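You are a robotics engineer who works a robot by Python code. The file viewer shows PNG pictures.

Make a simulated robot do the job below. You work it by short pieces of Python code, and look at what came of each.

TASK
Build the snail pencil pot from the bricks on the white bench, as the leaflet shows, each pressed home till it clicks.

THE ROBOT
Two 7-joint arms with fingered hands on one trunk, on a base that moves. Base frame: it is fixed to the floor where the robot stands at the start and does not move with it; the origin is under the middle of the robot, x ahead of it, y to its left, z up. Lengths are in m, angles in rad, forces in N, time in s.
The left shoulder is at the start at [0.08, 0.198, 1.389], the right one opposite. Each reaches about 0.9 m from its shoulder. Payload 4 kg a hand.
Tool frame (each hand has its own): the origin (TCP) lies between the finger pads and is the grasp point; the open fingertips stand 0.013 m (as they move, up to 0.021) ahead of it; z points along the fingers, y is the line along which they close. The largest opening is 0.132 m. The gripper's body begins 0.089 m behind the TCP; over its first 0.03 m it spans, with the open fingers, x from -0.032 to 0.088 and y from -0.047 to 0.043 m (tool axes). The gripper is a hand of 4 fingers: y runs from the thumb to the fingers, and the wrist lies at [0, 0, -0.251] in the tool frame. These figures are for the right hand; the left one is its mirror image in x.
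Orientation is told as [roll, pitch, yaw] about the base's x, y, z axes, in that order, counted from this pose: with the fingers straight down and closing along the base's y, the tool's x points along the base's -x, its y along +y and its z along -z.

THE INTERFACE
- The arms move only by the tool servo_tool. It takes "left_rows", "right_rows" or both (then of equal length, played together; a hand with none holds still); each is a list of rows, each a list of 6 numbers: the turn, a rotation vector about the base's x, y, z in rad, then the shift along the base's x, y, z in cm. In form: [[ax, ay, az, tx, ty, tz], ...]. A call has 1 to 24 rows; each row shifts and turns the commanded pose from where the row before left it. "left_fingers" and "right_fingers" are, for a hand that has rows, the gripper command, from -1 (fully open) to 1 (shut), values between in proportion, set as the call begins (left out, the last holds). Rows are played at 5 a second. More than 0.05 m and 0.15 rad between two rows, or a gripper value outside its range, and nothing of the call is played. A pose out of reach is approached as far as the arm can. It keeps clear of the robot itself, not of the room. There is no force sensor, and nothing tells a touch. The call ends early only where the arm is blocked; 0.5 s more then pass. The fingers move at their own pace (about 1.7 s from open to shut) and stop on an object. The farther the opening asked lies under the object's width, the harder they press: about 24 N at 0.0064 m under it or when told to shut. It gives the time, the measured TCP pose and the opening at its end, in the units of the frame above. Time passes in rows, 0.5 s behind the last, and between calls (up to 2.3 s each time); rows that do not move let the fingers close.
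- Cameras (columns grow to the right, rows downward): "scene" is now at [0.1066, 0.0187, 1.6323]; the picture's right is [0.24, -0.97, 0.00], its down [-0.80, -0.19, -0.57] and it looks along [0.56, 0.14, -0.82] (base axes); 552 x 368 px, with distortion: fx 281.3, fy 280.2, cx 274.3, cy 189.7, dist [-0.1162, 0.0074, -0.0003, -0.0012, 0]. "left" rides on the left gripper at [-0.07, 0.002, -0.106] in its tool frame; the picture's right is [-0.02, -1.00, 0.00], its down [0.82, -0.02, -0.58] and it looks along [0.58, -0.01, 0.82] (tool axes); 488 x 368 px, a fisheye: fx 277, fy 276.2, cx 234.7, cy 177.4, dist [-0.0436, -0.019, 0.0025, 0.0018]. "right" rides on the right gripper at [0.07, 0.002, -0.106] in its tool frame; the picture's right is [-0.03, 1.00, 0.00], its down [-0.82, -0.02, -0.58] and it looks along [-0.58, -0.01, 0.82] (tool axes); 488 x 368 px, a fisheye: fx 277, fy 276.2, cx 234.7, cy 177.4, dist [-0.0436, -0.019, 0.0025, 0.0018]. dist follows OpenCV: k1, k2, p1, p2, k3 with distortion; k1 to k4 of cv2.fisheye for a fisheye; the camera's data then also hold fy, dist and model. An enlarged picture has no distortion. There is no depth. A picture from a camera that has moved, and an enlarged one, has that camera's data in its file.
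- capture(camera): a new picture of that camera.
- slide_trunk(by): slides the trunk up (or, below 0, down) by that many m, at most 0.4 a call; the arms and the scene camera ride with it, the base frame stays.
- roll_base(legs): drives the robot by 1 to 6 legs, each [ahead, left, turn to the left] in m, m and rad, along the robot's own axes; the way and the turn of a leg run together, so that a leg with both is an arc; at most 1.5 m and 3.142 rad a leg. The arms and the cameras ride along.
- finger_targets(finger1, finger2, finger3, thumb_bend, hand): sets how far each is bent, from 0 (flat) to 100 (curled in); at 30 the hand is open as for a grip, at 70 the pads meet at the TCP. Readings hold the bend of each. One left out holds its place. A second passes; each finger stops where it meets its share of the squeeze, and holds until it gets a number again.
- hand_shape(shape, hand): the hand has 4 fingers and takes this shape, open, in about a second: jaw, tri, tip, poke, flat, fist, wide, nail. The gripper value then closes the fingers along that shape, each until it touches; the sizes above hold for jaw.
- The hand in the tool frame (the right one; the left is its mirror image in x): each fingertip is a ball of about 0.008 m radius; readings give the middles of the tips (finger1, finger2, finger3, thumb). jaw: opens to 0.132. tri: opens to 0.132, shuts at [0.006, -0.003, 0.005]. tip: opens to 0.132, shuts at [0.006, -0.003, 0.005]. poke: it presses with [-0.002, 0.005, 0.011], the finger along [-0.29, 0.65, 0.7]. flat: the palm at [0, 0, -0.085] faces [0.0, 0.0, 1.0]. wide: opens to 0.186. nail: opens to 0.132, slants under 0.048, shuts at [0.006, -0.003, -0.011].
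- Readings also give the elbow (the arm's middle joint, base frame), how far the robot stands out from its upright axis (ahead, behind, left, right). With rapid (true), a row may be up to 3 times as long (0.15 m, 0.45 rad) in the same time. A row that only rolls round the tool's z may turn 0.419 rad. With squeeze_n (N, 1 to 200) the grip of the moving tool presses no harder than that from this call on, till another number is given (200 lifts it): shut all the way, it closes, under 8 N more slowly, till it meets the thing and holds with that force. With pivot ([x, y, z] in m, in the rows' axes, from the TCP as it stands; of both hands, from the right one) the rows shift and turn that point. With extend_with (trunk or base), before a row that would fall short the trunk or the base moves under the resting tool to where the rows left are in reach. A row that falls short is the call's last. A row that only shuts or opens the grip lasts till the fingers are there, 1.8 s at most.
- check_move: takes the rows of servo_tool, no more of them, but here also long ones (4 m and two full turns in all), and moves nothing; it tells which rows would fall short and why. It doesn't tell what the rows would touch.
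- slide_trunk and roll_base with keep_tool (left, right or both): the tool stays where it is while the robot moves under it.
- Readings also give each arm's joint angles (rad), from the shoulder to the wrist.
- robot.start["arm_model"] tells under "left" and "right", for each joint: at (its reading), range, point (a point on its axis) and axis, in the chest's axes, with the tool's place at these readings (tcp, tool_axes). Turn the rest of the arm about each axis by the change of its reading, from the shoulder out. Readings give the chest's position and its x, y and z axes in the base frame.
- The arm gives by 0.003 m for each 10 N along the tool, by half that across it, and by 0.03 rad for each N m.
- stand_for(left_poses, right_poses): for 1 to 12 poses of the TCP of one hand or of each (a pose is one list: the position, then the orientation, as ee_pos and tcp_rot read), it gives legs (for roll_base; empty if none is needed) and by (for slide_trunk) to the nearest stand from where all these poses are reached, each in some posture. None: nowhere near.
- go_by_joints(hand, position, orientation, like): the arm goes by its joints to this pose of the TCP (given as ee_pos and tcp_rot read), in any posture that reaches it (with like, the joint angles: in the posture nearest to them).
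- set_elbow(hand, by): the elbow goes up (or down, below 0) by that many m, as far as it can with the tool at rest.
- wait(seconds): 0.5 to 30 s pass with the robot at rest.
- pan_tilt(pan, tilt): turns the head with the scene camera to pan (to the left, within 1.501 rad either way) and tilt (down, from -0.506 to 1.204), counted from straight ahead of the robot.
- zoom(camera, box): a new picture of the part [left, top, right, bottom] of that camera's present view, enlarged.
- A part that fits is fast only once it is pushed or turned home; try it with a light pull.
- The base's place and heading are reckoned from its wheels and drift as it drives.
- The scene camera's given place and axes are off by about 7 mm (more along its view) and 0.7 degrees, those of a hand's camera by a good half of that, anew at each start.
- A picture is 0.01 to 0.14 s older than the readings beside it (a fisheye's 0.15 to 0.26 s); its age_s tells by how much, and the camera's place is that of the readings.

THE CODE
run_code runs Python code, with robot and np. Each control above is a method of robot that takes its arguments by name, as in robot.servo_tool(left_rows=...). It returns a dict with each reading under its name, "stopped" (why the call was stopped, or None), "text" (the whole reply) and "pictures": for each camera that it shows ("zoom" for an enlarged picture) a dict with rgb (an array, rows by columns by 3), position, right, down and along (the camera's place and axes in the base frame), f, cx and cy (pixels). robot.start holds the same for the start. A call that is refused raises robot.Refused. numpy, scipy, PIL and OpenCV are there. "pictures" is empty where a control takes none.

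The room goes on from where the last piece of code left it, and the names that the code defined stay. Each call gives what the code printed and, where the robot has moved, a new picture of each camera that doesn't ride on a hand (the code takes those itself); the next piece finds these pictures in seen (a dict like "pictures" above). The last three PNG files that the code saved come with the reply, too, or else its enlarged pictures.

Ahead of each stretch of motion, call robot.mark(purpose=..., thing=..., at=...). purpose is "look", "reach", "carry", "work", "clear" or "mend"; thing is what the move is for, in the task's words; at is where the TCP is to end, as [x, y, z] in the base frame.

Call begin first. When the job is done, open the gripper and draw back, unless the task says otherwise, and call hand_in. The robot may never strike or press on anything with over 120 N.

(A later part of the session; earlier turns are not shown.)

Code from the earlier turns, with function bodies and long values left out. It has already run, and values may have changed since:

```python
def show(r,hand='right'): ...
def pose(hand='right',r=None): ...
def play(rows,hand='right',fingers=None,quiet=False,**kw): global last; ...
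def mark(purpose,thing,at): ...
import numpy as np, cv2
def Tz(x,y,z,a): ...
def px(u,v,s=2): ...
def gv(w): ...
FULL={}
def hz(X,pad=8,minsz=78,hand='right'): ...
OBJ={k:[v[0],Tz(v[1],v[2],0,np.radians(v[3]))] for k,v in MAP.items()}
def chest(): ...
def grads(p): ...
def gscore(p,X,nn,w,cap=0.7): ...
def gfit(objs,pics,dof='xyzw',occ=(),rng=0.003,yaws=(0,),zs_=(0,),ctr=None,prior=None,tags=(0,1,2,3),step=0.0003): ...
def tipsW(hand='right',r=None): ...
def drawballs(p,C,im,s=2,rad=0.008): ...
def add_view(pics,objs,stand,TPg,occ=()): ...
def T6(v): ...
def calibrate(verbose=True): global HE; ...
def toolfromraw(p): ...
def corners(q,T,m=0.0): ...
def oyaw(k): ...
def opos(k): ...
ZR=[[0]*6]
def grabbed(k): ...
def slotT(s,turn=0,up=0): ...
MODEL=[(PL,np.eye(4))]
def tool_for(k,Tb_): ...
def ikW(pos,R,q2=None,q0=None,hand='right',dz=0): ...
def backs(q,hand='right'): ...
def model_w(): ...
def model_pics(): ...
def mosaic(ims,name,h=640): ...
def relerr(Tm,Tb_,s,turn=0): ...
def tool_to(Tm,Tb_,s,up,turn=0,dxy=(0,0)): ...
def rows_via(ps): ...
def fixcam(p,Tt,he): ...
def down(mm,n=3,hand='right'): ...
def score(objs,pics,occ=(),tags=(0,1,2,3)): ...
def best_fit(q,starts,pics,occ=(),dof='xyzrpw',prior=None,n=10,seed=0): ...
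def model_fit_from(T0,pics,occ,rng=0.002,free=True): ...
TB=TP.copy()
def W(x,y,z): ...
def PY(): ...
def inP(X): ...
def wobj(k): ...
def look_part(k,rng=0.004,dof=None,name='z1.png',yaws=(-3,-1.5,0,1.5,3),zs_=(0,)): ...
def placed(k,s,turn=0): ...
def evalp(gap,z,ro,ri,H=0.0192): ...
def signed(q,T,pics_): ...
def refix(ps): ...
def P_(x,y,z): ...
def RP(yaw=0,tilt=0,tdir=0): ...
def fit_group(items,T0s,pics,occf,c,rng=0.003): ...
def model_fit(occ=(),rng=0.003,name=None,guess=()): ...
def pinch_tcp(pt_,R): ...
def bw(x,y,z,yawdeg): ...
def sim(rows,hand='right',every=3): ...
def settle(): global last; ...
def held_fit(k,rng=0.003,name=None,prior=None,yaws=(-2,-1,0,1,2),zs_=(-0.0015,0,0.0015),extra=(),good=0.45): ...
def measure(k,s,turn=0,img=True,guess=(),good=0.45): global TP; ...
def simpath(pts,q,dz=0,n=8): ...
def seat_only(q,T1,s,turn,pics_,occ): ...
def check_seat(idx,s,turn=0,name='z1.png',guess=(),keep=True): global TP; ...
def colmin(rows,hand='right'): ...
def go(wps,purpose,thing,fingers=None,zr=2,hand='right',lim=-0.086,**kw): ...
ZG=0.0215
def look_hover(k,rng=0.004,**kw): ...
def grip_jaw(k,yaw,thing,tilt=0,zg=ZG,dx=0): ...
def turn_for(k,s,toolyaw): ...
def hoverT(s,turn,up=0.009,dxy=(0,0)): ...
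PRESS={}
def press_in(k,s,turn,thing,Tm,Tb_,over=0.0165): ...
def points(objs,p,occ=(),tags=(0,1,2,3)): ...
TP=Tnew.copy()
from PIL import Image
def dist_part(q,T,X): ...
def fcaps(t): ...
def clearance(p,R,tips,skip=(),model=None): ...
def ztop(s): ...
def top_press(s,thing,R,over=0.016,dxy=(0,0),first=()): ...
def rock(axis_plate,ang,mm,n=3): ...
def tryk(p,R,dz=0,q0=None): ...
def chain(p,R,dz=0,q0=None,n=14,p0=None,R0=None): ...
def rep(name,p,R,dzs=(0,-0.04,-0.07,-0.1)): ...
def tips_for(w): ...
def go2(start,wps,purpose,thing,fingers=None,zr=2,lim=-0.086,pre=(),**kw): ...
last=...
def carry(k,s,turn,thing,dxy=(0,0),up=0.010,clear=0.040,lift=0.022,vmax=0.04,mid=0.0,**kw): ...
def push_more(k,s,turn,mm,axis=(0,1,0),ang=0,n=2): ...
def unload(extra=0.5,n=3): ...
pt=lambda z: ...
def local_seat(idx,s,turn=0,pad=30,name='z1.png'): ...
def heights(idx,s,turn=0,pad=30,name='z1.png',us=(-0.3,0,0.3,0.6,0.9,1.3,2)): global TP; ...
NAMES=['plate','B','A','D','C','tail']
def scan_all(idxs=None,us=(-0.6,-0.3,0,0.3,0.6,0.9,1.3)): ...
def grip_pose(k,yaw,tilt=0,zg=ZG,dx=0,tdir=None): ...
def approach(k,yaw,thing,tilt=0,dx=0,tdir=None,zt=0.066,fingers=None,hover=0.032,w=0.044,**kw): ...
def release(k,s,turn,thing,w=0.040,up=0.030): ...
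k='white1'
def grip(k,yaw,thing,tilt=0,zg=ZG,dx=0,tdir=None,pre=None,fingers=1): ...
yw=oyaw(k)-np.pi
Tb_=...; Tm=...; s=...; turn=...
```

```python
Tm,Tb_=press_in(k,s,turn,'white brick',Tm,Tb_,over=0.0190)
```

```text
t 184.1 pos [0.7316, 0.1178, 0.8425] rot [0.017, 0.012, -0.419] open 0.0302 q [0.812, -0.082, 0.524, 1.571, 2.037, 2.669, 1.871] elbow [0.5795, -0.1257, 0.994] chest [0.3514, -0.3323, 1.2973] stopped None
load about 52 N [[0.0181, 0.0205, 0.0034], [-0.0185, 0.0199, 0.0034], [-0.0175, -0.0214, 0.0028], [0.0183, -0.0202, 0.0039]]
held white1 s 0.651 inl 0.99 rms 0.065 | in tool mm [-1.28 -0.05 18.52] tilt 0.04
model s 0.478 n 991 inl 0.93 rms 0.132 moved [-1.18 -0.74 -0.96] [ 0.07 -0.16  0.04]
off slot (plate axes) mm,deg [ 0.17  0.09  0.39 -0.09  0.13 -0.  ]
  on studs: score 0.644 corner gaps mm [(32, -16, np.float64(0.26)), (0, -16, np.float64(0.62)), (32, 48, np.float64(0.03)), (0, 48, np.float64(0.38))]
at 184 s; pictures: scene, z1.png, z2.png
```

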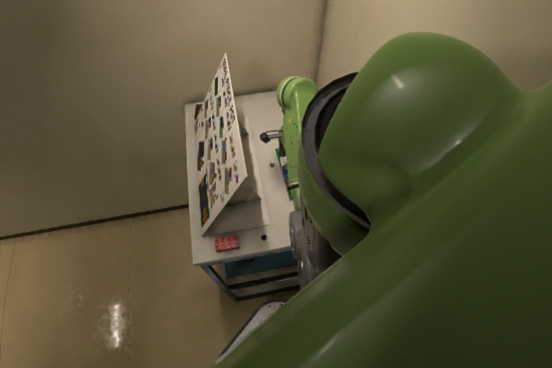

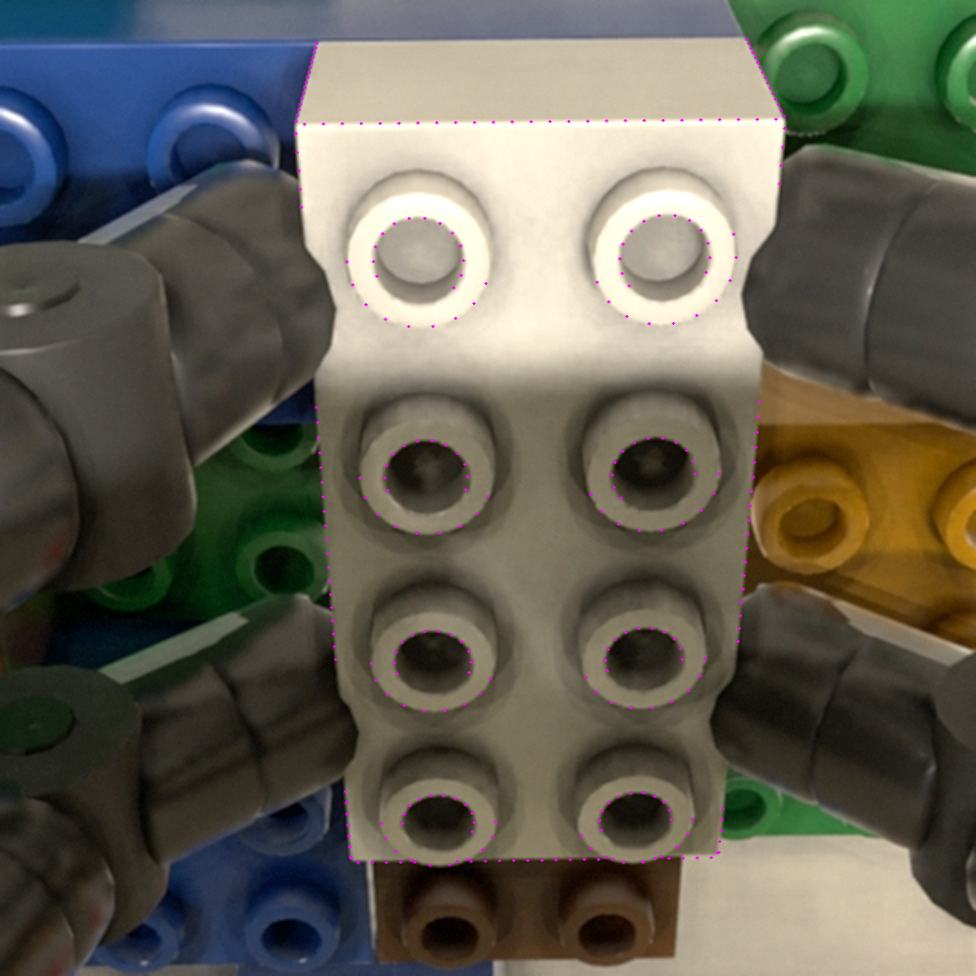

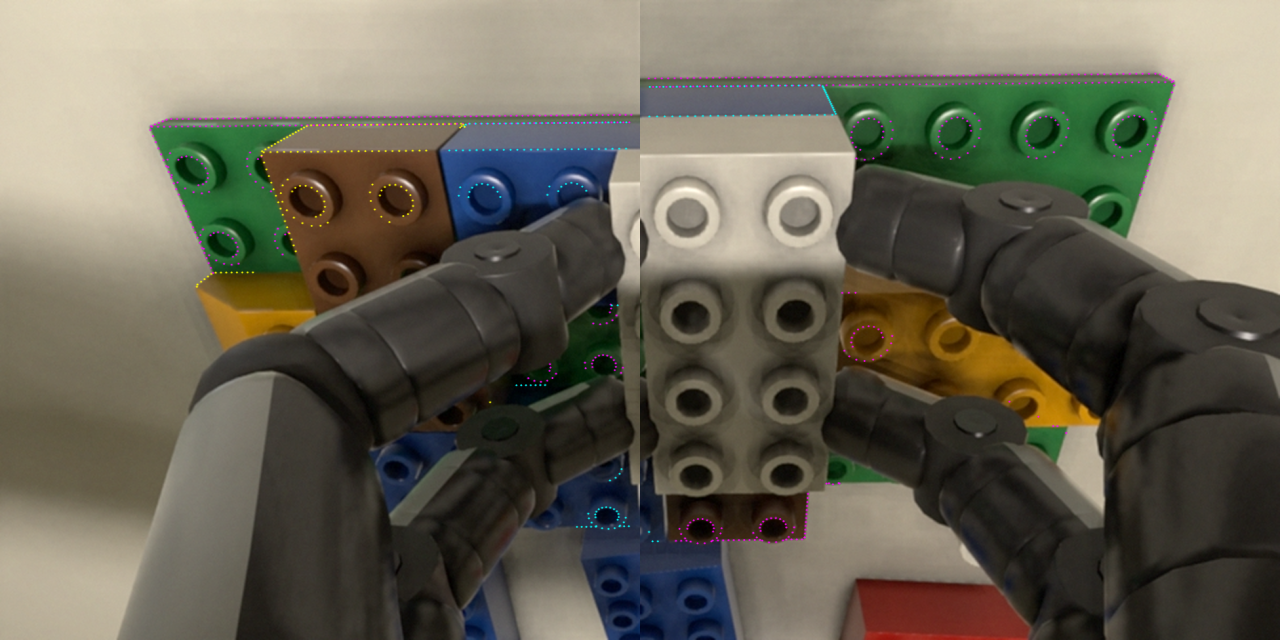

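```python
def firm(mm,n=2,axis=(0,1,0),ang=0):
    z0=pose()[0][2]; play(rock(axis,ang,mm,n)+ZR,quiet=True); PRESS['defl']+=mm/1000-(z0-pose()[0][2]); print('load %.0f'%(PRESS['defl']*1000/0.3),last['chest position'])
firm(4.5)
p0,R0=pose(); mark('clear','white brick',p0+[0,0,0.05])
play(unload(0.0,3),quiet=True); show(last); play(ZR,fingers=gv(0.042),quiet=True); t=np.array(last['right_fingertips']); print('tips y',t[:,1])
if np.abs(t[:,1]).min()>0.0245:
    placed(k,s,turn); NAMES.append(s)
    last=robot.slide_trunk(by=0.05); show(last); print(inP(pose()[0]))
    T1,T,pics=check_seat(-1,s,turn); scan_all([len(MODEL)-2,len(MODEL)-1])
```

```text
load 66 [0.3499, -0.3345, 1.2984]
t 185.9 pos [0.732, 0.1179, 0.8436] rot [0.008, 0.014, -0.42] open 0.0305 q [0.81, -0.103, 0.56, 1.566, 2.0, 2.709, 1.84] elbow [0.5764, -0.1292, 0.9942] chest [0.3556, -0.3284, 1.2974] stopped None
tips y [ 0.0261  0.0243 -0.0262 -0.0262]
at 187 s; pictures: scene
```

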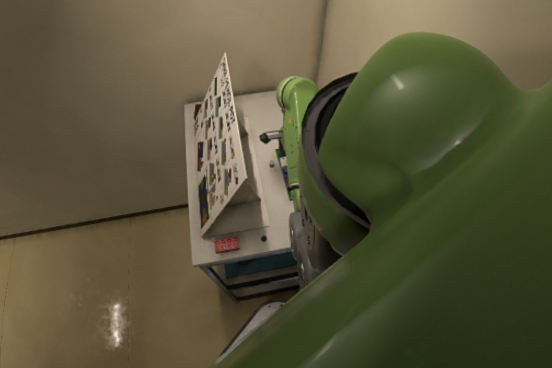

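```python
sc_a=robot.zoom(camera='scene',box=[190,160,290,260])['pictures']['zoom']
settle(); t=np.array(last['right_fingertips']); print('tips y',t[:,1])
if np.abs(t[:,1]).min()>0.0255:
    placed(k,s,turn); NAMES.append(s)
    last=robot.slide_trunk(by=0.05); show(last); print(inP(pose()[0]))
    T1,T,pics=check_seat(-1,s,turn); scan_all([len(MODEL)-2,len(MODEL)-1])
    sc_b=robot.zoom(camera='scene',box=[190,150,290,260])['pictures']['zoom']; Image.fromarray(sc_b['rgb']).resize((sc_b['rgb'].shape[1]*2,sc_b['rgb'].shape[0]*2)).save('s.png')
```

```text
tips y [ 0.0261  0.0248 -0.0262 -0.0262]
at 188 s; pictures: scene, 603_zoom.png
```

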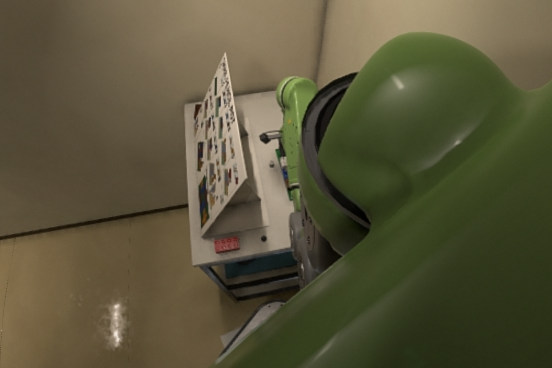

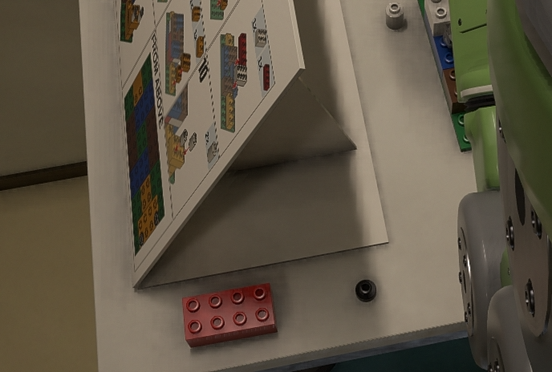

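```python
print(last['right_opening'],last['right_bend'],last['right_fingertips'])
p=hz(corners(OBJ[k][0],TP@slotT(s,turn)),pad=30); Image.fromarray((255*(p['rgb']/255.)**0.6).astype(np.uint8)).resize((976,976)).save('z1.png')
```

```text
0.0393 [59.0, 60.0, 60.0, 58.0] [[0.0177, 0.0261, 0.005], [-0.0173, 0.0248, 0.0043], [-0.0181, -0.0262, 0.0036], [0.0181, -0.0262, 0.0039]]
at 188 s; pictures: z1.png
```

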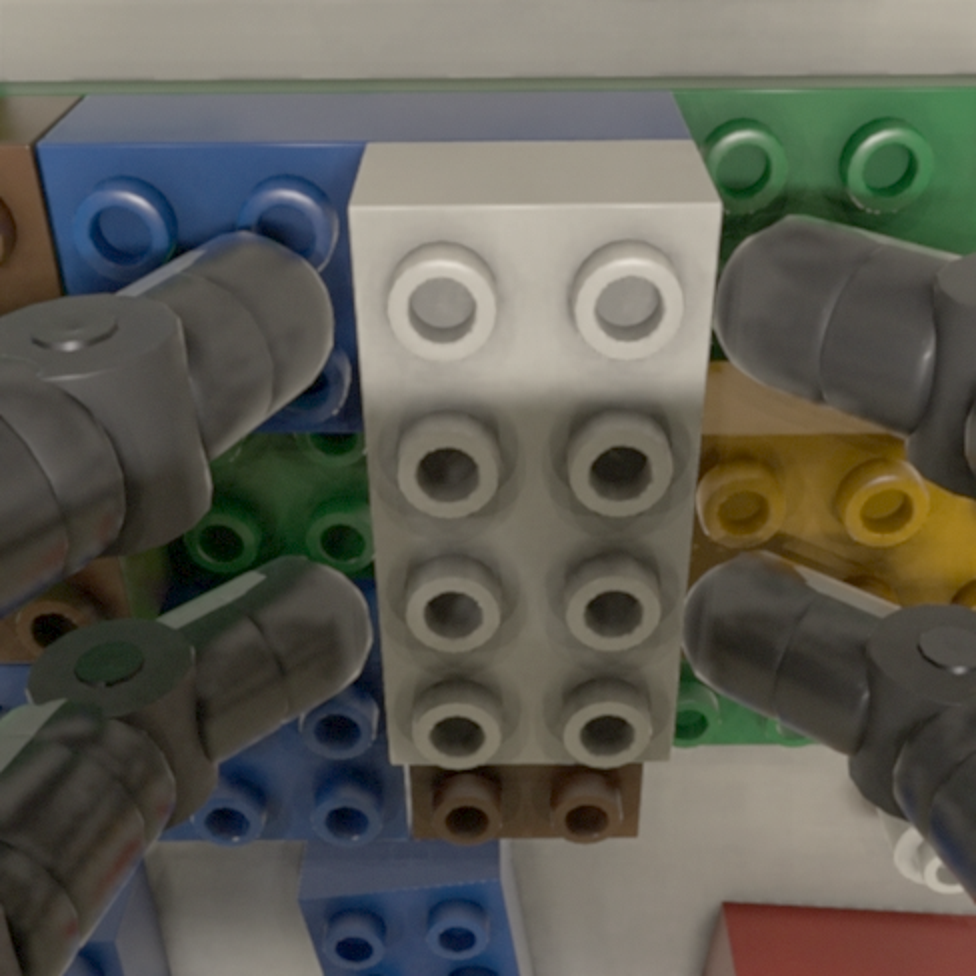

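```python
placed(k,s,turn); NAMES.append(s)
last=robot.slide_trunk(by=0.05); show(last); print(inP(pose()[0]))
T1,T,pics=check_seat(-1,s,turn); scan_all([len(MODEL)-3,len(MODEL)-2,len(MODEL)-1])
sc_b=robot.zoom(camera='scene',box=[190,160,290,260])['pictures']['zoom']; Image.fromarray(sc_b['rgb']).resize((sc_b['rgb'].shape[1]*2,sc_b['rgb'].shape[0]*2)).save('s.png')
Image.fromarray(FULL[('right',last['time'])]['rgb']).resize((976,736)).save('r.png')
```

```text
t 188.9 pos [0.7331, 0.118, 0.8911] rot [0.006, 0.011, -0.418] open 0.0413 q [0.81, -0.122, 0.599, 1.539, 2.011, 2.697, 1.847] elbow [0.578, -0.1295, 1.0454] chest [0.3561, -0.3265, 1.3442] stopped None
[ 0.113  -0.0015  0.092 ]
seat F [ 0.11 -0.02  0.03 -0.02  0.02  0.12] | score 0.700 nominal 0.692 | model 0.472 0.92 0.132 [ 1.97 -0.37  1.03] [-0.03 -0.34  0.07]
  on studs: score 0.699 corner gaps mm [(32, -16, np.float64(-0.03)), (0, -16, np.float64(0.12)), (32, 48, np.float64(-0.02)), (0, 48, np.float64(0.12))]
tail peak -0.50 mm [0.51  0.505 0.472 0.45  0.419 0.378 0.311]
neck peak 0.38 mm [0.367 0.417 0.459 0.475 0.47  0.451 0.406]
F peak 0.38 mm [0.625 0.66  0.683 0.692 0.689 0.673 0.634]
at 189 s; pictures: scene, z1.png, s.png, r.png
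```

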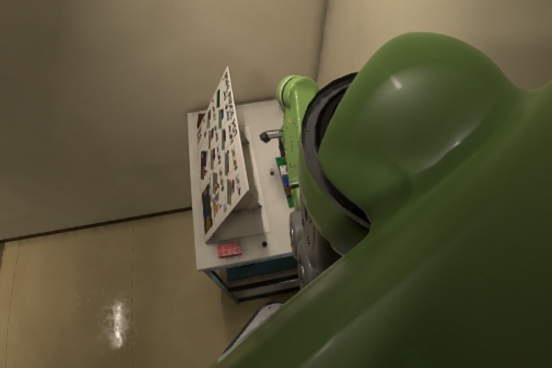

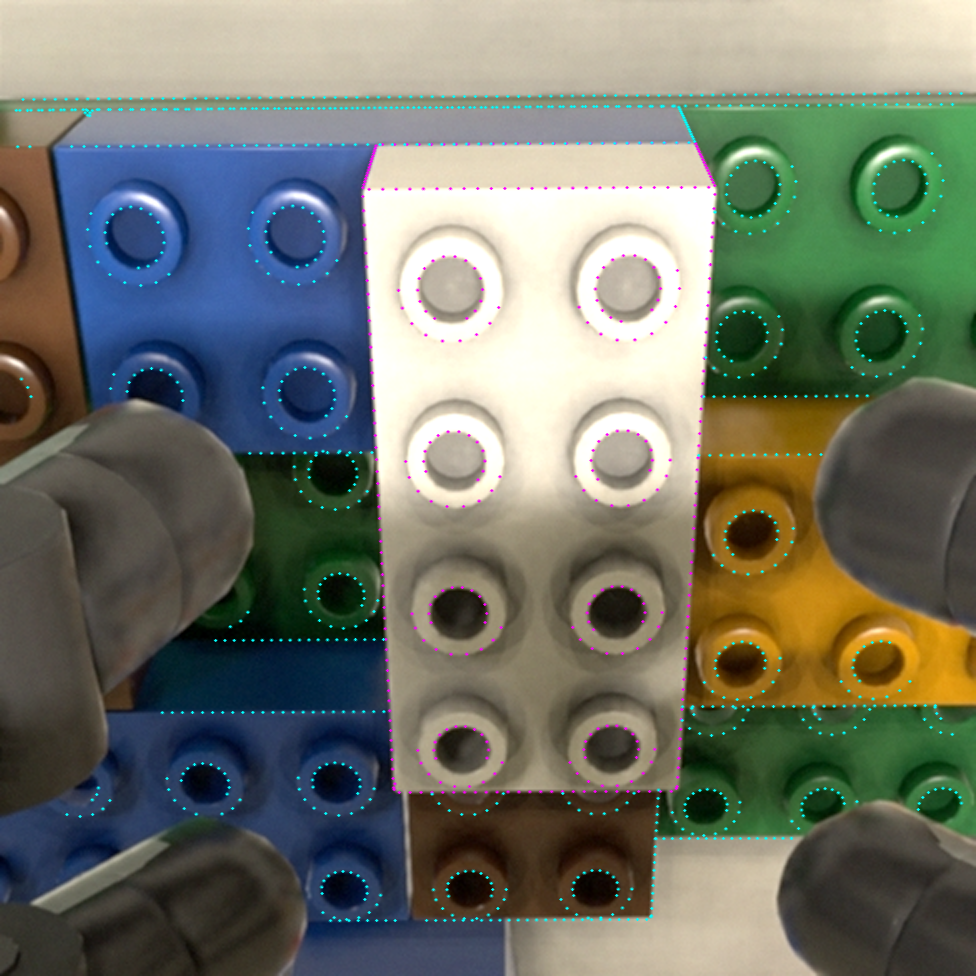

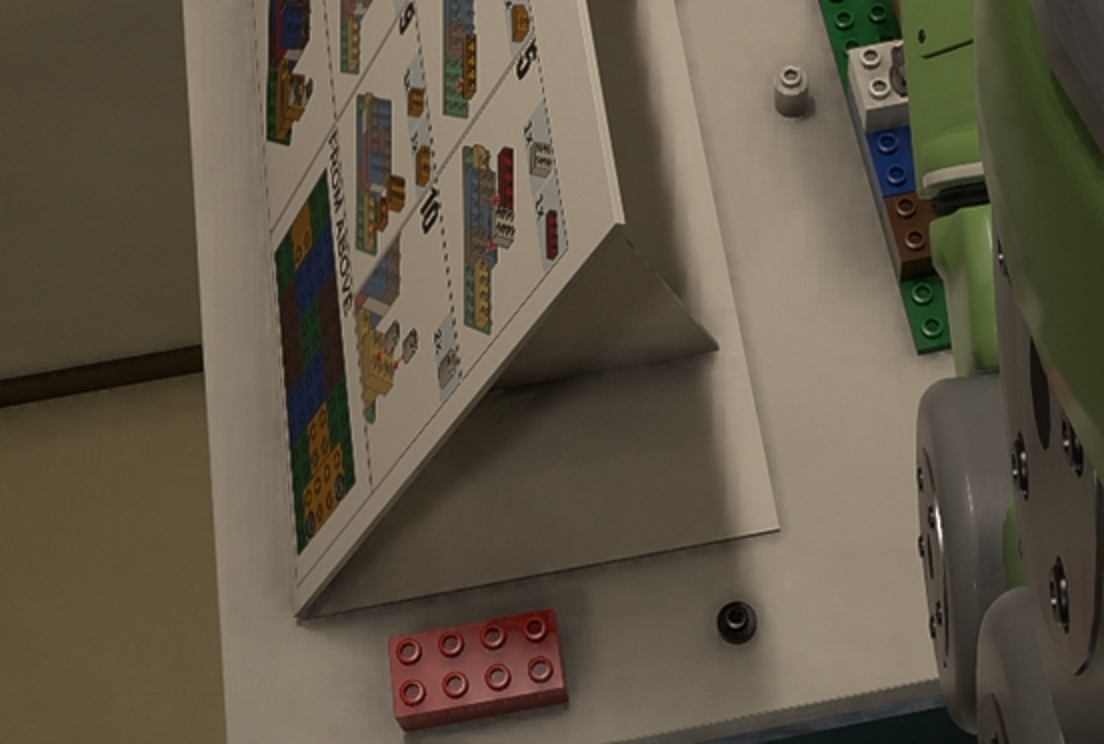

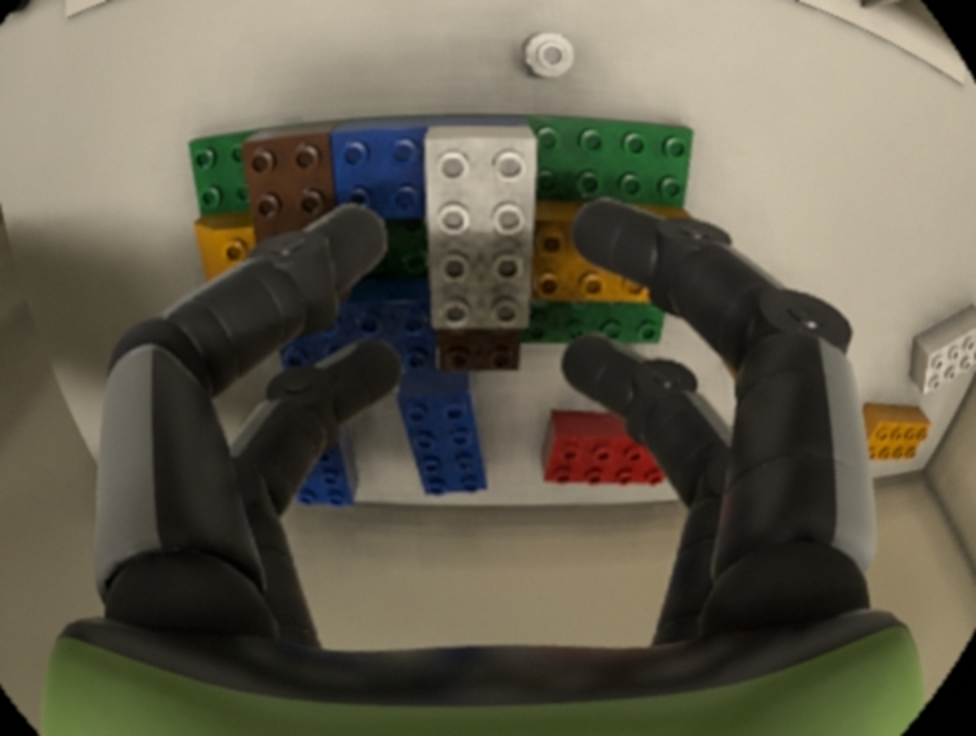

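```python
def ray_z(p,uv,z):
    d=np.array(p['along'])+np.array(p['right'])*(uv[0]-p['cx'])/p['f']+np.array(p['down'])*(uv[1]-p['cy'])/p['f']
    o=np.array(p['position']); zz=W(0,0,z)[2]; return inP(o+d*(zz-o[2])/d[2])
def ray_x(p,uv,x):
    d=np.array(p['along'])+np.array(p['right'])*(uv[0]-p['cx'])/p['f']+np.array(p['down'])*(uv[1]-p['cy'])/p['f']
    o=inP(np.array(p['position'])); d=TB[:3,:3].T@d; return o+d*(x-o[0])/d[0]
H=lambda u,v:(u/2-0.25,v/2-0.25)
for n,uv,z in [('red stud',(409,651),.0231),('red stud',(535,628),.0231),('red stud',(413,691),.0231),('red stud',(540,669),.0231),('base near-front',(299,619),0.001),('base near-back',(779,530),0.001),('gusset foot',(718,349),0.001),('dot1',(737,616),0.0103),('plate corner',(919,353),0.0),('A stud',(914,240),0.0295),('F stud',(870,58),0.0487),('round2',(792,74),0.0231)]:
    print(n,ray_z(sc_b,H(*uv),z).round(4))
print('expected plate corner',inP(P_(-0.09575,0.04775,0)).round(4),'A stud',inP(P_(-0.056,0.04,0.0295)).round(4),'F stud',inP(P_(0.024,0.04,0.0487)).round(4),opos('round2'))
print('cam',inP(np.array(sc_b['position'])))
```

```text
red stud [-0.0891  0.2428  0.0231]
red stud [-0.0898  0.1947  0.0231]
red stud [-0.1049  0.243   0.0231]
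red stud [-0.1061  0.195   0.0231]
base near-front [-0.0595  0.2867  0.001 ]
base near-back [-0.0611  0.0942  0.001 ]
gusset foot [0.0237 0.1036 0.001 ]
dot1 [-0.0962  0.1177  0.0103]
plate corner [0.0053 0.0206 0.    ]
A stud [0.0433 0.0153 0.0295]
F stud [0.1243 0.0168 0.0487]
round2 [0.1398 0.0481 0.0231]
expected plate corner [ 0.0018  0.0275 -0.0002] A stud [0.0418 0.0207 0.0293] F stud [0.1217 0.0225 0.0485] [0.1337 0.0567 0.    ]
cam [-0.3605  0.145   0.7817]
at 189 s; pictures: none, as the robot has not moved
```

```python
OBJ['red2'][1]=Tz(-0.100,0.225,0,np.radians(89)); OBJ['dot1'][1]=Tz(-0.099,0.124,0,0)
print('leaflet top corner',ray_x(sc_b,H(625,224),-0.060).round(3),ray_x(sc_b,H(613,224),-0.060).round(3))
k='red1'; yw=oyaw(k)
if approach(k,yw,'red brick',zt=0.075,w=0.042):
    look_hover(k); look_part('round1',name=None)
    Image.fromarray(FULL[('right',last['time'])]['rgb']).resize((976,736)).save('r.png')
    print(clearance(*grip_pose(k,oyaw(k)),tips_for(0.042),skip=(k,)))
```

```text
leaflet top corner [-0.06   0.137  0.263] [-0.06   0.14   0.264]
clear [('f1', 'round1', np.float64(3.1)), ('f2', 'round1', np.float64(12.4)), ('f3', 'dot2', np.float64(46.0)), ('th', 'blue3', np.float64(32.9))]
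grip reach err 0.0 [1.05 0.23 0.41 1.07 2.42 2.11 0.56]
rows 12 col -0.023 ikerr 0.0000 every row is in reach
t 191.7 pos [0.8742, 0.1229, 0.8525] rot [0.001, 0.0, 1.043] open 0.0413 q [1.052, 0.18, 0.534, 1.058, 2.356, 2.217, 0.497] elbow [0.6539, -0.0907, 1.0805] chest [0.3558, -0.3267, 1.3463] stopped None
red1 s 0.555 inl 0.98 moved [-0.6   2.62  0.09  0.    0.   -0.22] [ 0.1815 -0.1237  0.0001 -3.9648]
  free [ 0.05 -0.03  0.02 -0.04 -0.19 -0.02]
round1 s 0.42 inl 1.0 moved [-0.66  2.85  0.    0.    0.    0.  ] [ 0.1779 -0.073   0.     -0.    ]
  free [ 0.09 -0.33  0.73  0.    0.    0.  ]
[('f1', 'round1', np.float64(3.2)), ('f2', 'round1', np.float64(12.5)), ('f3', 'dot2', np.float64(43.6)), ('th', 'blue3', np.float64(34.4))]
at 192 s; pictures: scene, z1.png, r.png
```

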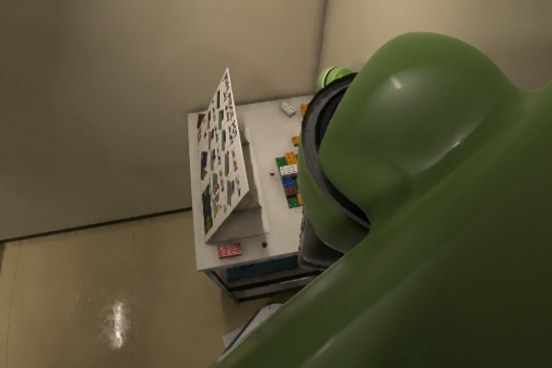

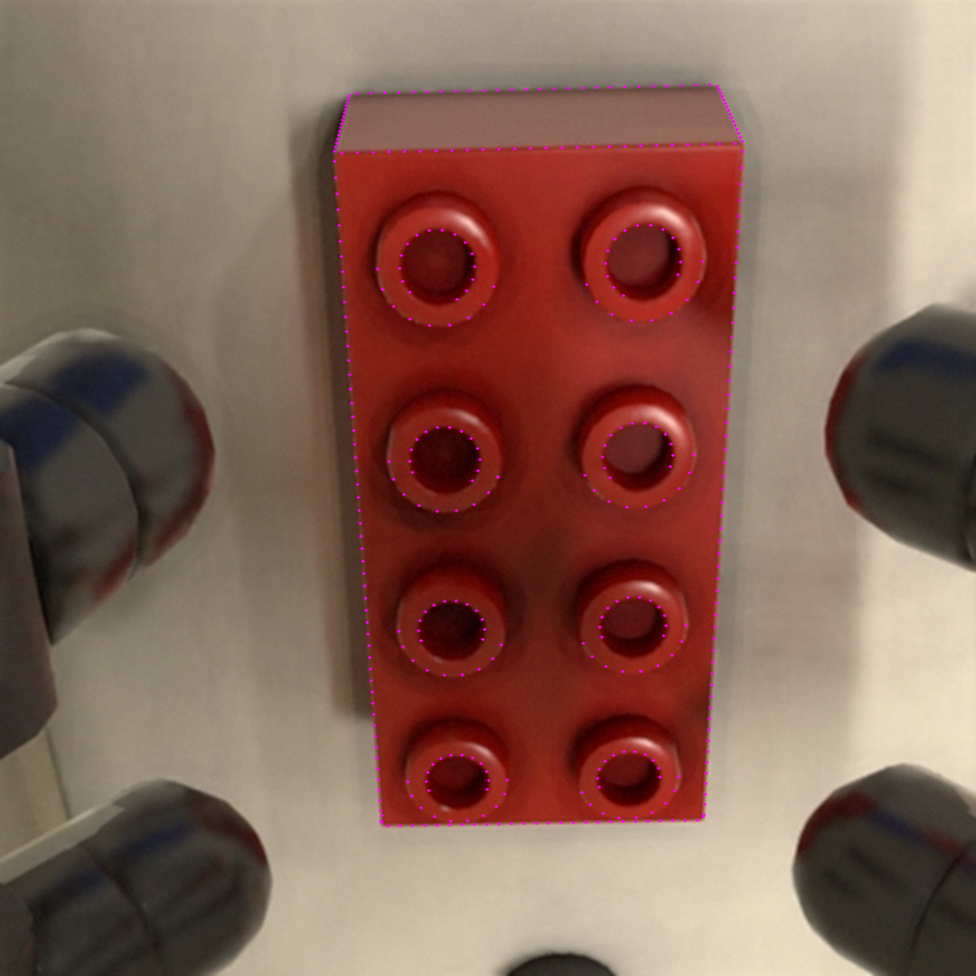

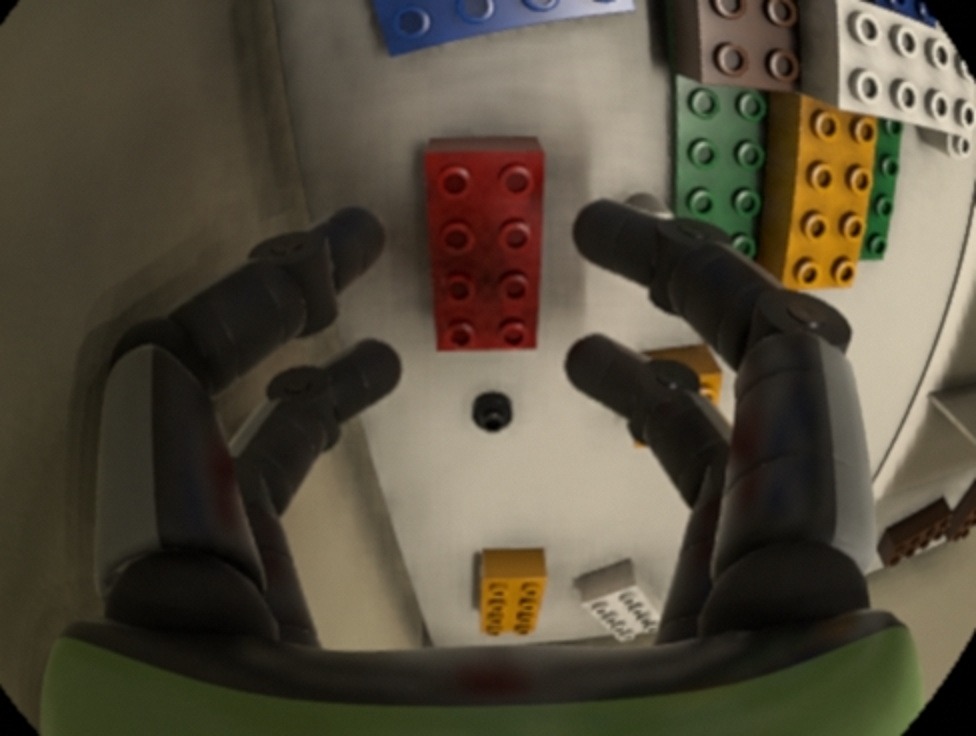

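```python
yw=oyaw(k); print(clearance(*grip_pose(k,yw,dx=-0.002),tips_for(0.040),skip=(k,)))
if grip(k,yw,'red brick',dx=-0.002):
    s='E'; turn=turn_for(k,s,0); print(turn)
    Tm,Tb_,pics=carry(k,s,turn,'red brick',dxy=(-0.005,0),up=0.010,clear=0.038)
```

```text
[('f1', 'round1', np.float64(4.6)), ('f2', 'round1', np.float64(11.3)), ('f3', 'dot2', np.float64(44.9)), ('th', 'blue3', np.float64(32.3))]
rows 2 col 0.008 ikerr 0.0000 every row is in reach
t 192.5 pos [0.8709, 0.1214, 0.8203] rot [0.001, 0.002, 1.039] open 0.0413 q [1.049, 0.206, 0.449, 1.037, 2.433, 2.087, 0.579] elbow [0.649, -0.0912, 1.0701] chest [0.356, -0.3265, 1.3463] stopped None
opening 0.0279 [[0.0181, 0.0203, 0.0046], [-0.018, 0.0202, 0.0049], [-0.0173, -0.0213, 0.0046], [0.0189, -0.0217, 0.0054]]
held red1 s 0.546 inl 0.99 rms 0.096 | in tool mm [-1.96  0.1  20.87] tilt 0.5
0
[[0.177, -0.124, 0.044], [0.163, -0.107, 0.072], [0.123, -0.062, 0.089], [0.075, -0.007, 0.087], [0.057, 0.013, 0.081], [0.059, 0.013, 0.056]]
rows 8 col -0.061 ikerr 0.0000 every row is in reach
t 196.7 pos [0.6965, 0.0761, 0.8558] rot [-0.01, -0.004, 1.131] open 0.0277 q [0.77, -0.386, 0.71, 1.571, 2.208, 2.421, 0.55] elbow [0.5447, -0.1827, 1.0419] chest [0.3543, -0.3272, 1.3465] stopped None
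held red1 s 0.594 inl 1.0 rms 0.082 | in tool mm [-2.26  0.2  19.94] tilt 0.94
model s 0.509 n 1751 inl 0.88 rms 0.135 moved [-2.39 -0.84  0.36] [ 0.12  0.13 -0.08]
off slot (plate axes) mm,deg [-2.16  0.53 10.89 -1.06 -0.16  0.2 ]
at 197 s; pictures: scene, z3.png, z1.png, z2.png
```

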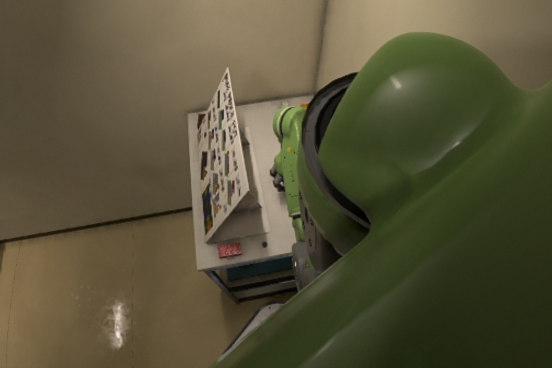

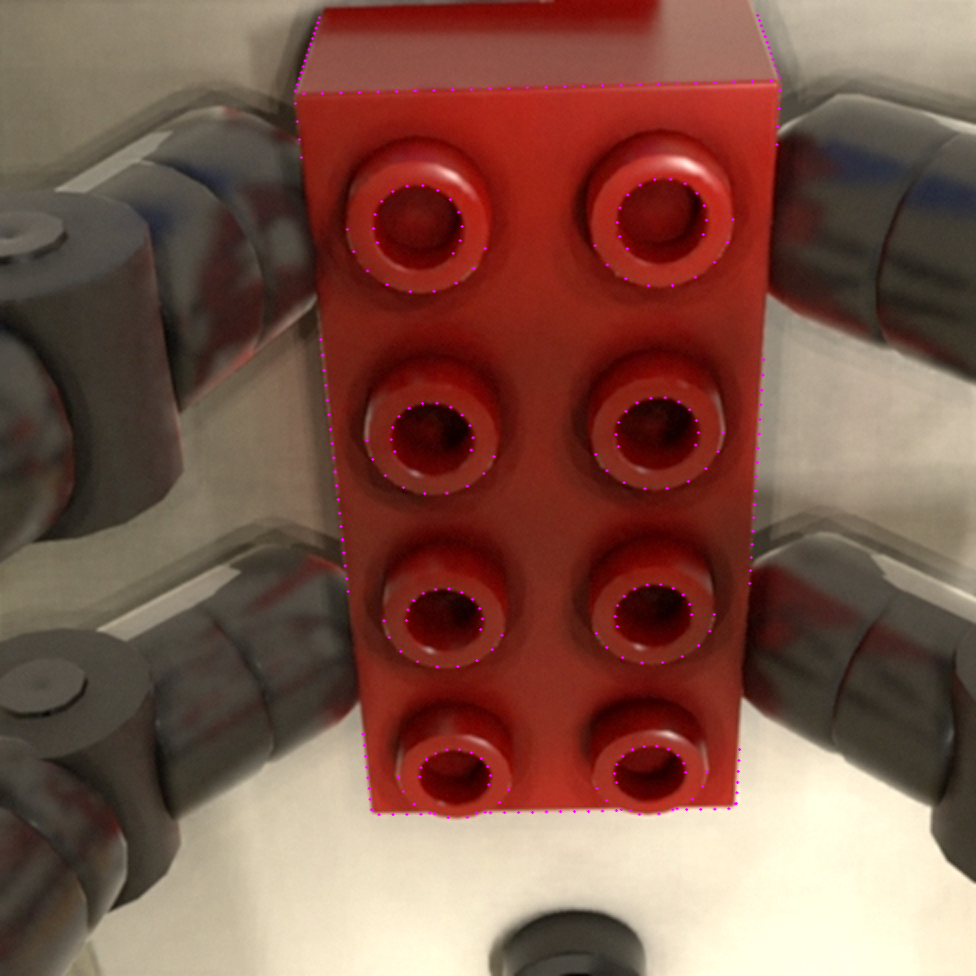

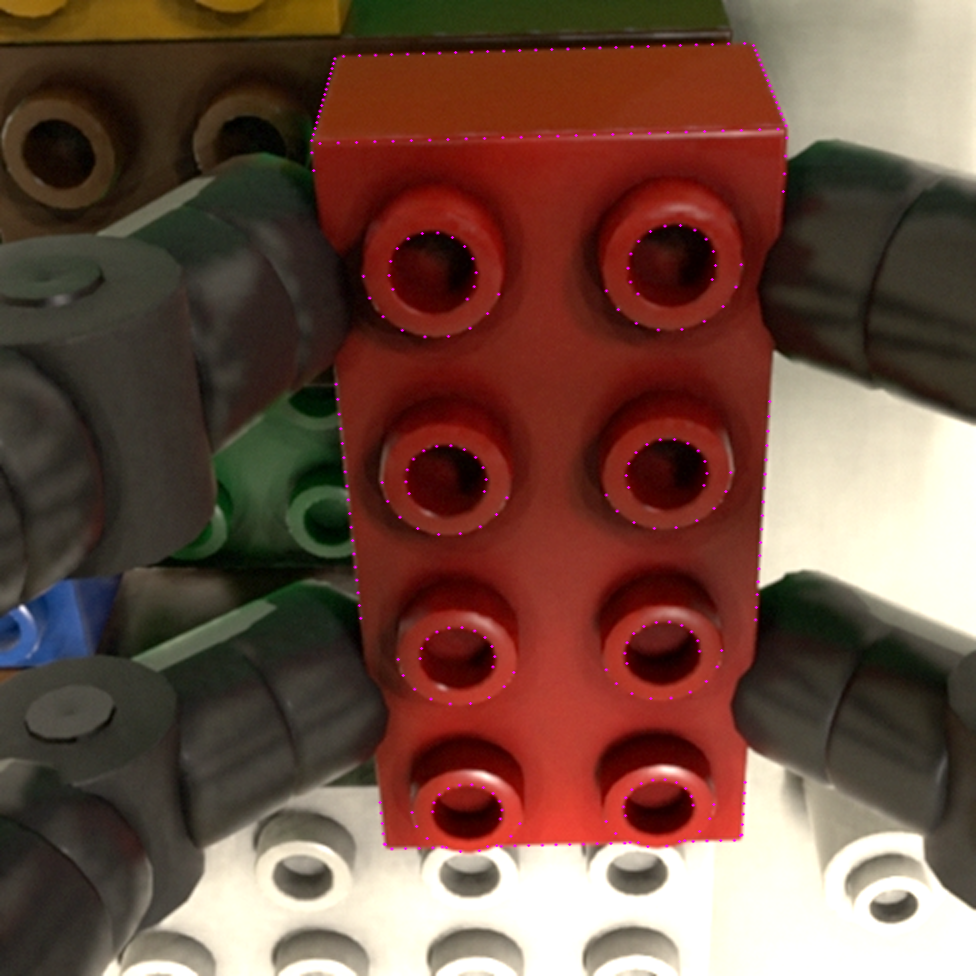

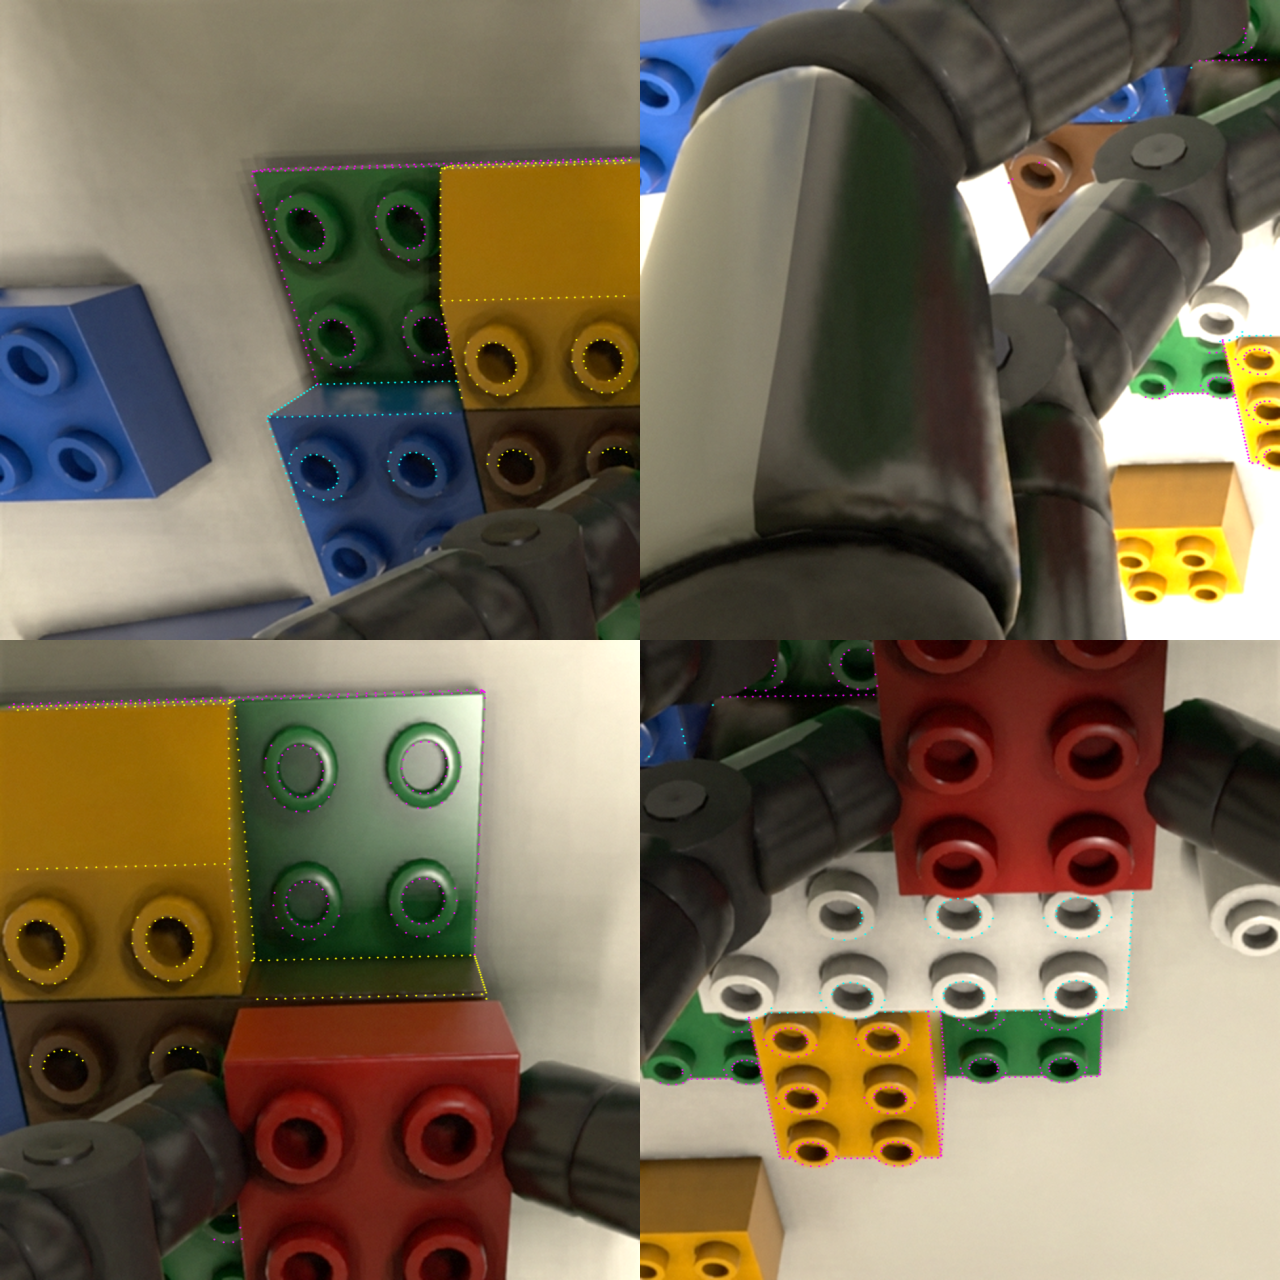

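```python
Tm,Tb_=press_in(k,s,turn,'red brick',Tm,Tb_,over=0.0205)
```

```text
t 199.0 pos [0.6973, 0.0794, 0.8453] rot [0.009, -0.022, 1.13] open 0.0308 q [0.789, -0.34, 0.646, 1.559, 2.283, 2.346, 0.592] elbow [0.5431, -0.1791, 1.0399] chest [0.3507, -0.334, 1.3475] stopped None
load about 70 N [[0.0182, 0.0205, 0.0041], [-0.0183, 0.0205, 0.0031], [-0.0175, -0.0205, 0.0032], [0.0189, -0.0203, 0.0023]]
held red1 s 0.582 inl 1.0 rms 0.083 | in tool mm [-1.6   0.45 16.85] tilt 0.28
model s 0.520 n 1730 inl 0.88 rms 0.133 moved [0.35 2.65 0.18] [0.19 0.11 0.08]
off slot (plate axes) mm,deg [ 0.52 -0.78  3.67 -0.01  0.1   0.09]
  on studs: score 0.319 corner gaps mm [(-64, 16, np.float64(2.61)), (-64, 48, np.float64(3.78)), (0, 16, np.float64(3.15)), (0, 48, np.float64(4.33))]
at 199 s; pictures: scene, z1.png, z2.png
```

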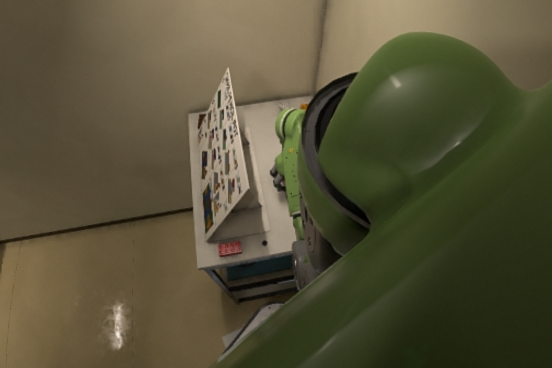

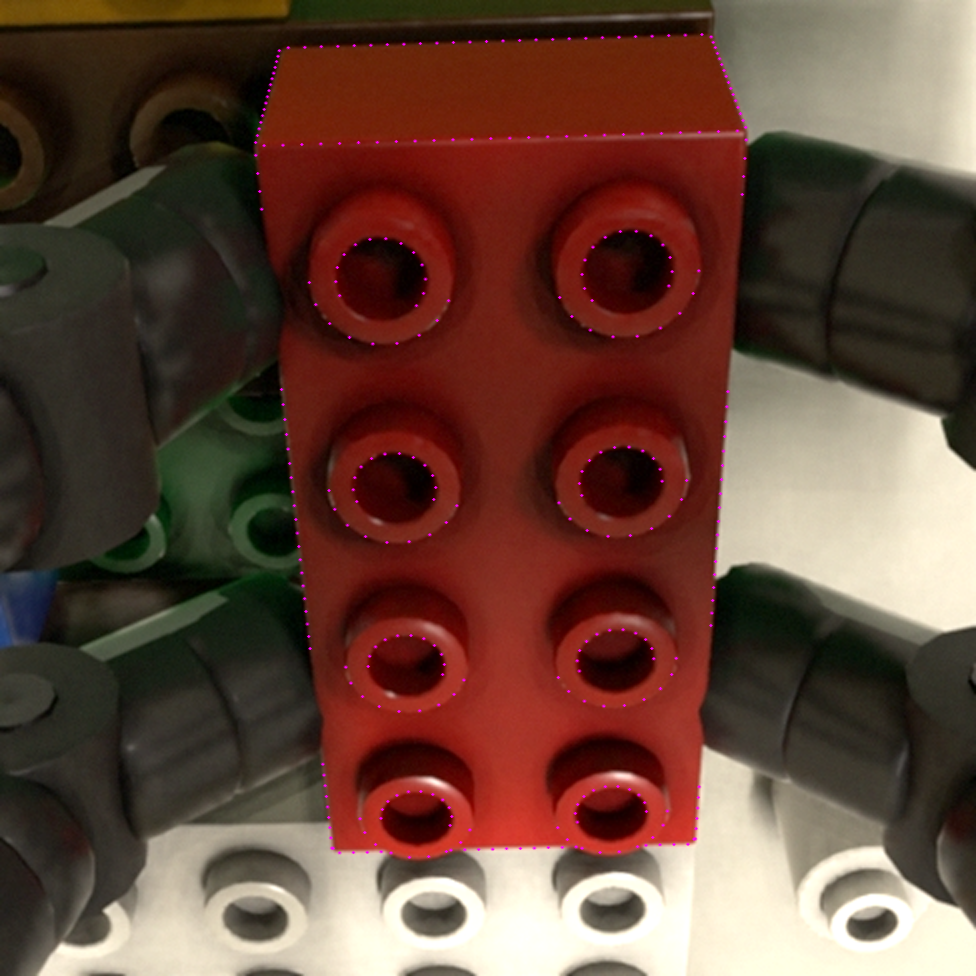

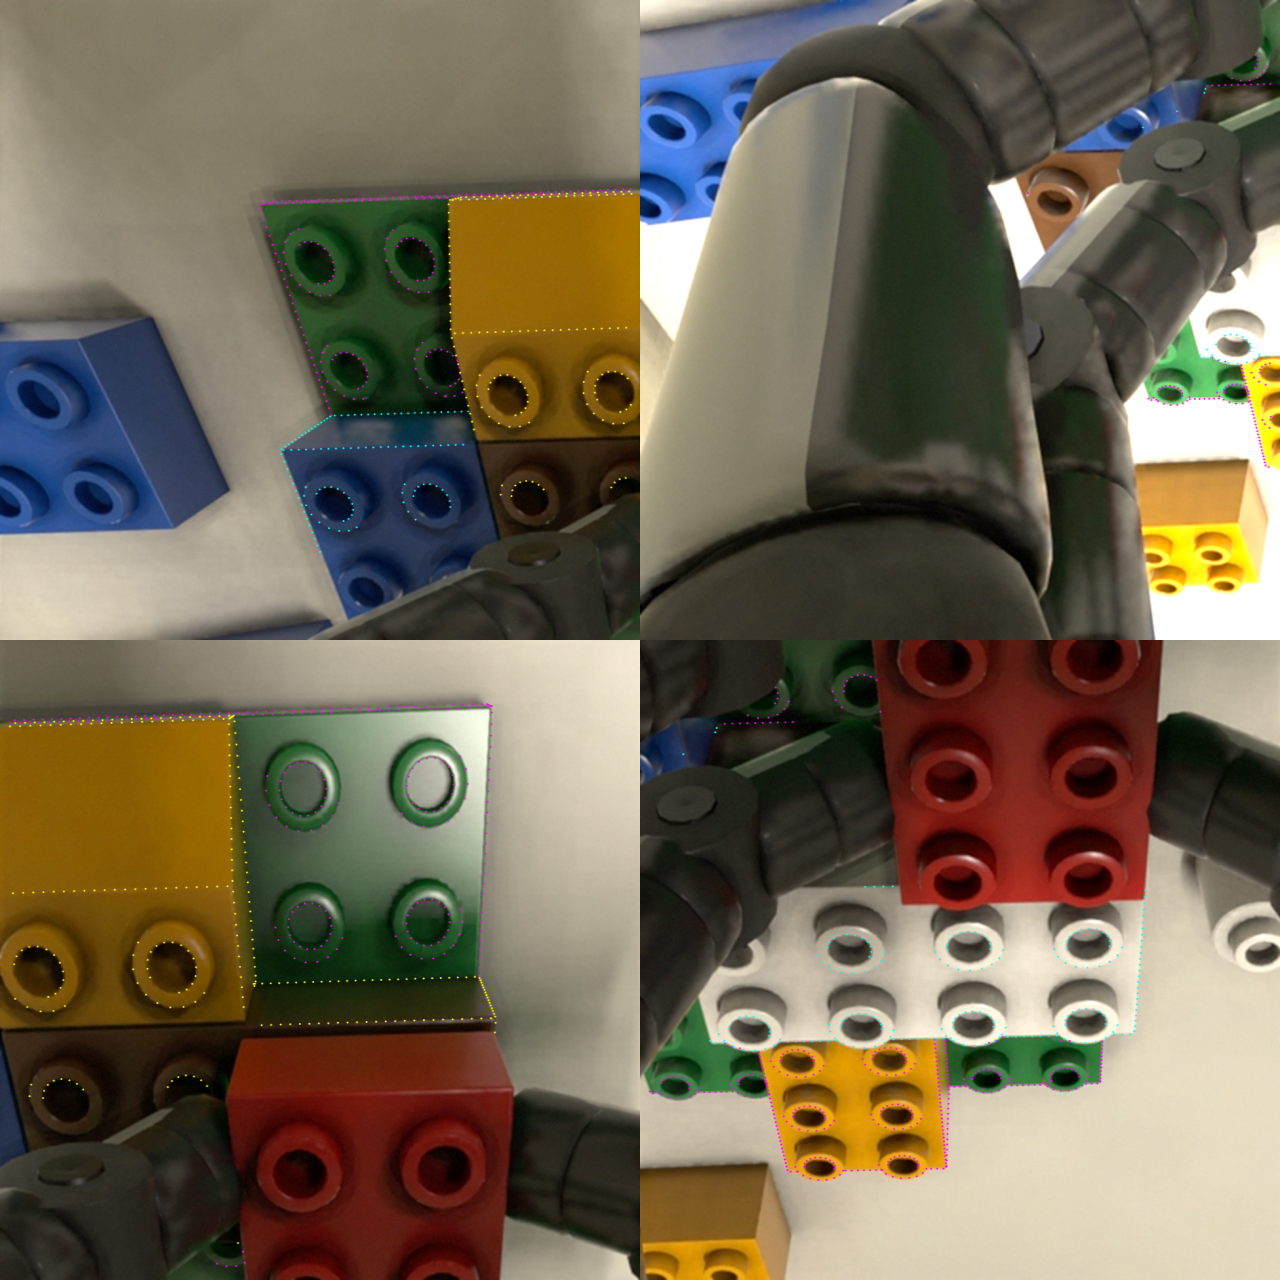

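```python
mark('mend','red brick',pose()[0]+[0,0,0.002])
play(unload(2.5,3)+ZR*2)
Tm,Tb_,pics=measure(k,s,turn)
```

```text
t 200.1 pos [0.6984, 0.079, 0.8471] rot [0.01, -0.004, 1.128] open 0.0306 q [0.785, -0.363, 0.679, 1.564, 2.246, 2.395, 0.56] elbow [0.5419, -0.1802, 1.0409] chest [0.3549, -0.3273, 1.3464] stopped None
held red1 s 0.589 inl 0.99 rms 0.081 | in tool mm [-2.08  0.32 18.64] tilt 0.35
model s 0.522 n 1790 inl 0.9 rms 0.133 moved [ 0.46 -1.47  0.01] [ 0.18 -0.   -0.18]
off slot (plate axes) mm,deg [ 0.32 -0.68  3.88  0.03  0.28  0.28]
at 200 s; pictures: scene, z1.png, z2.png
```

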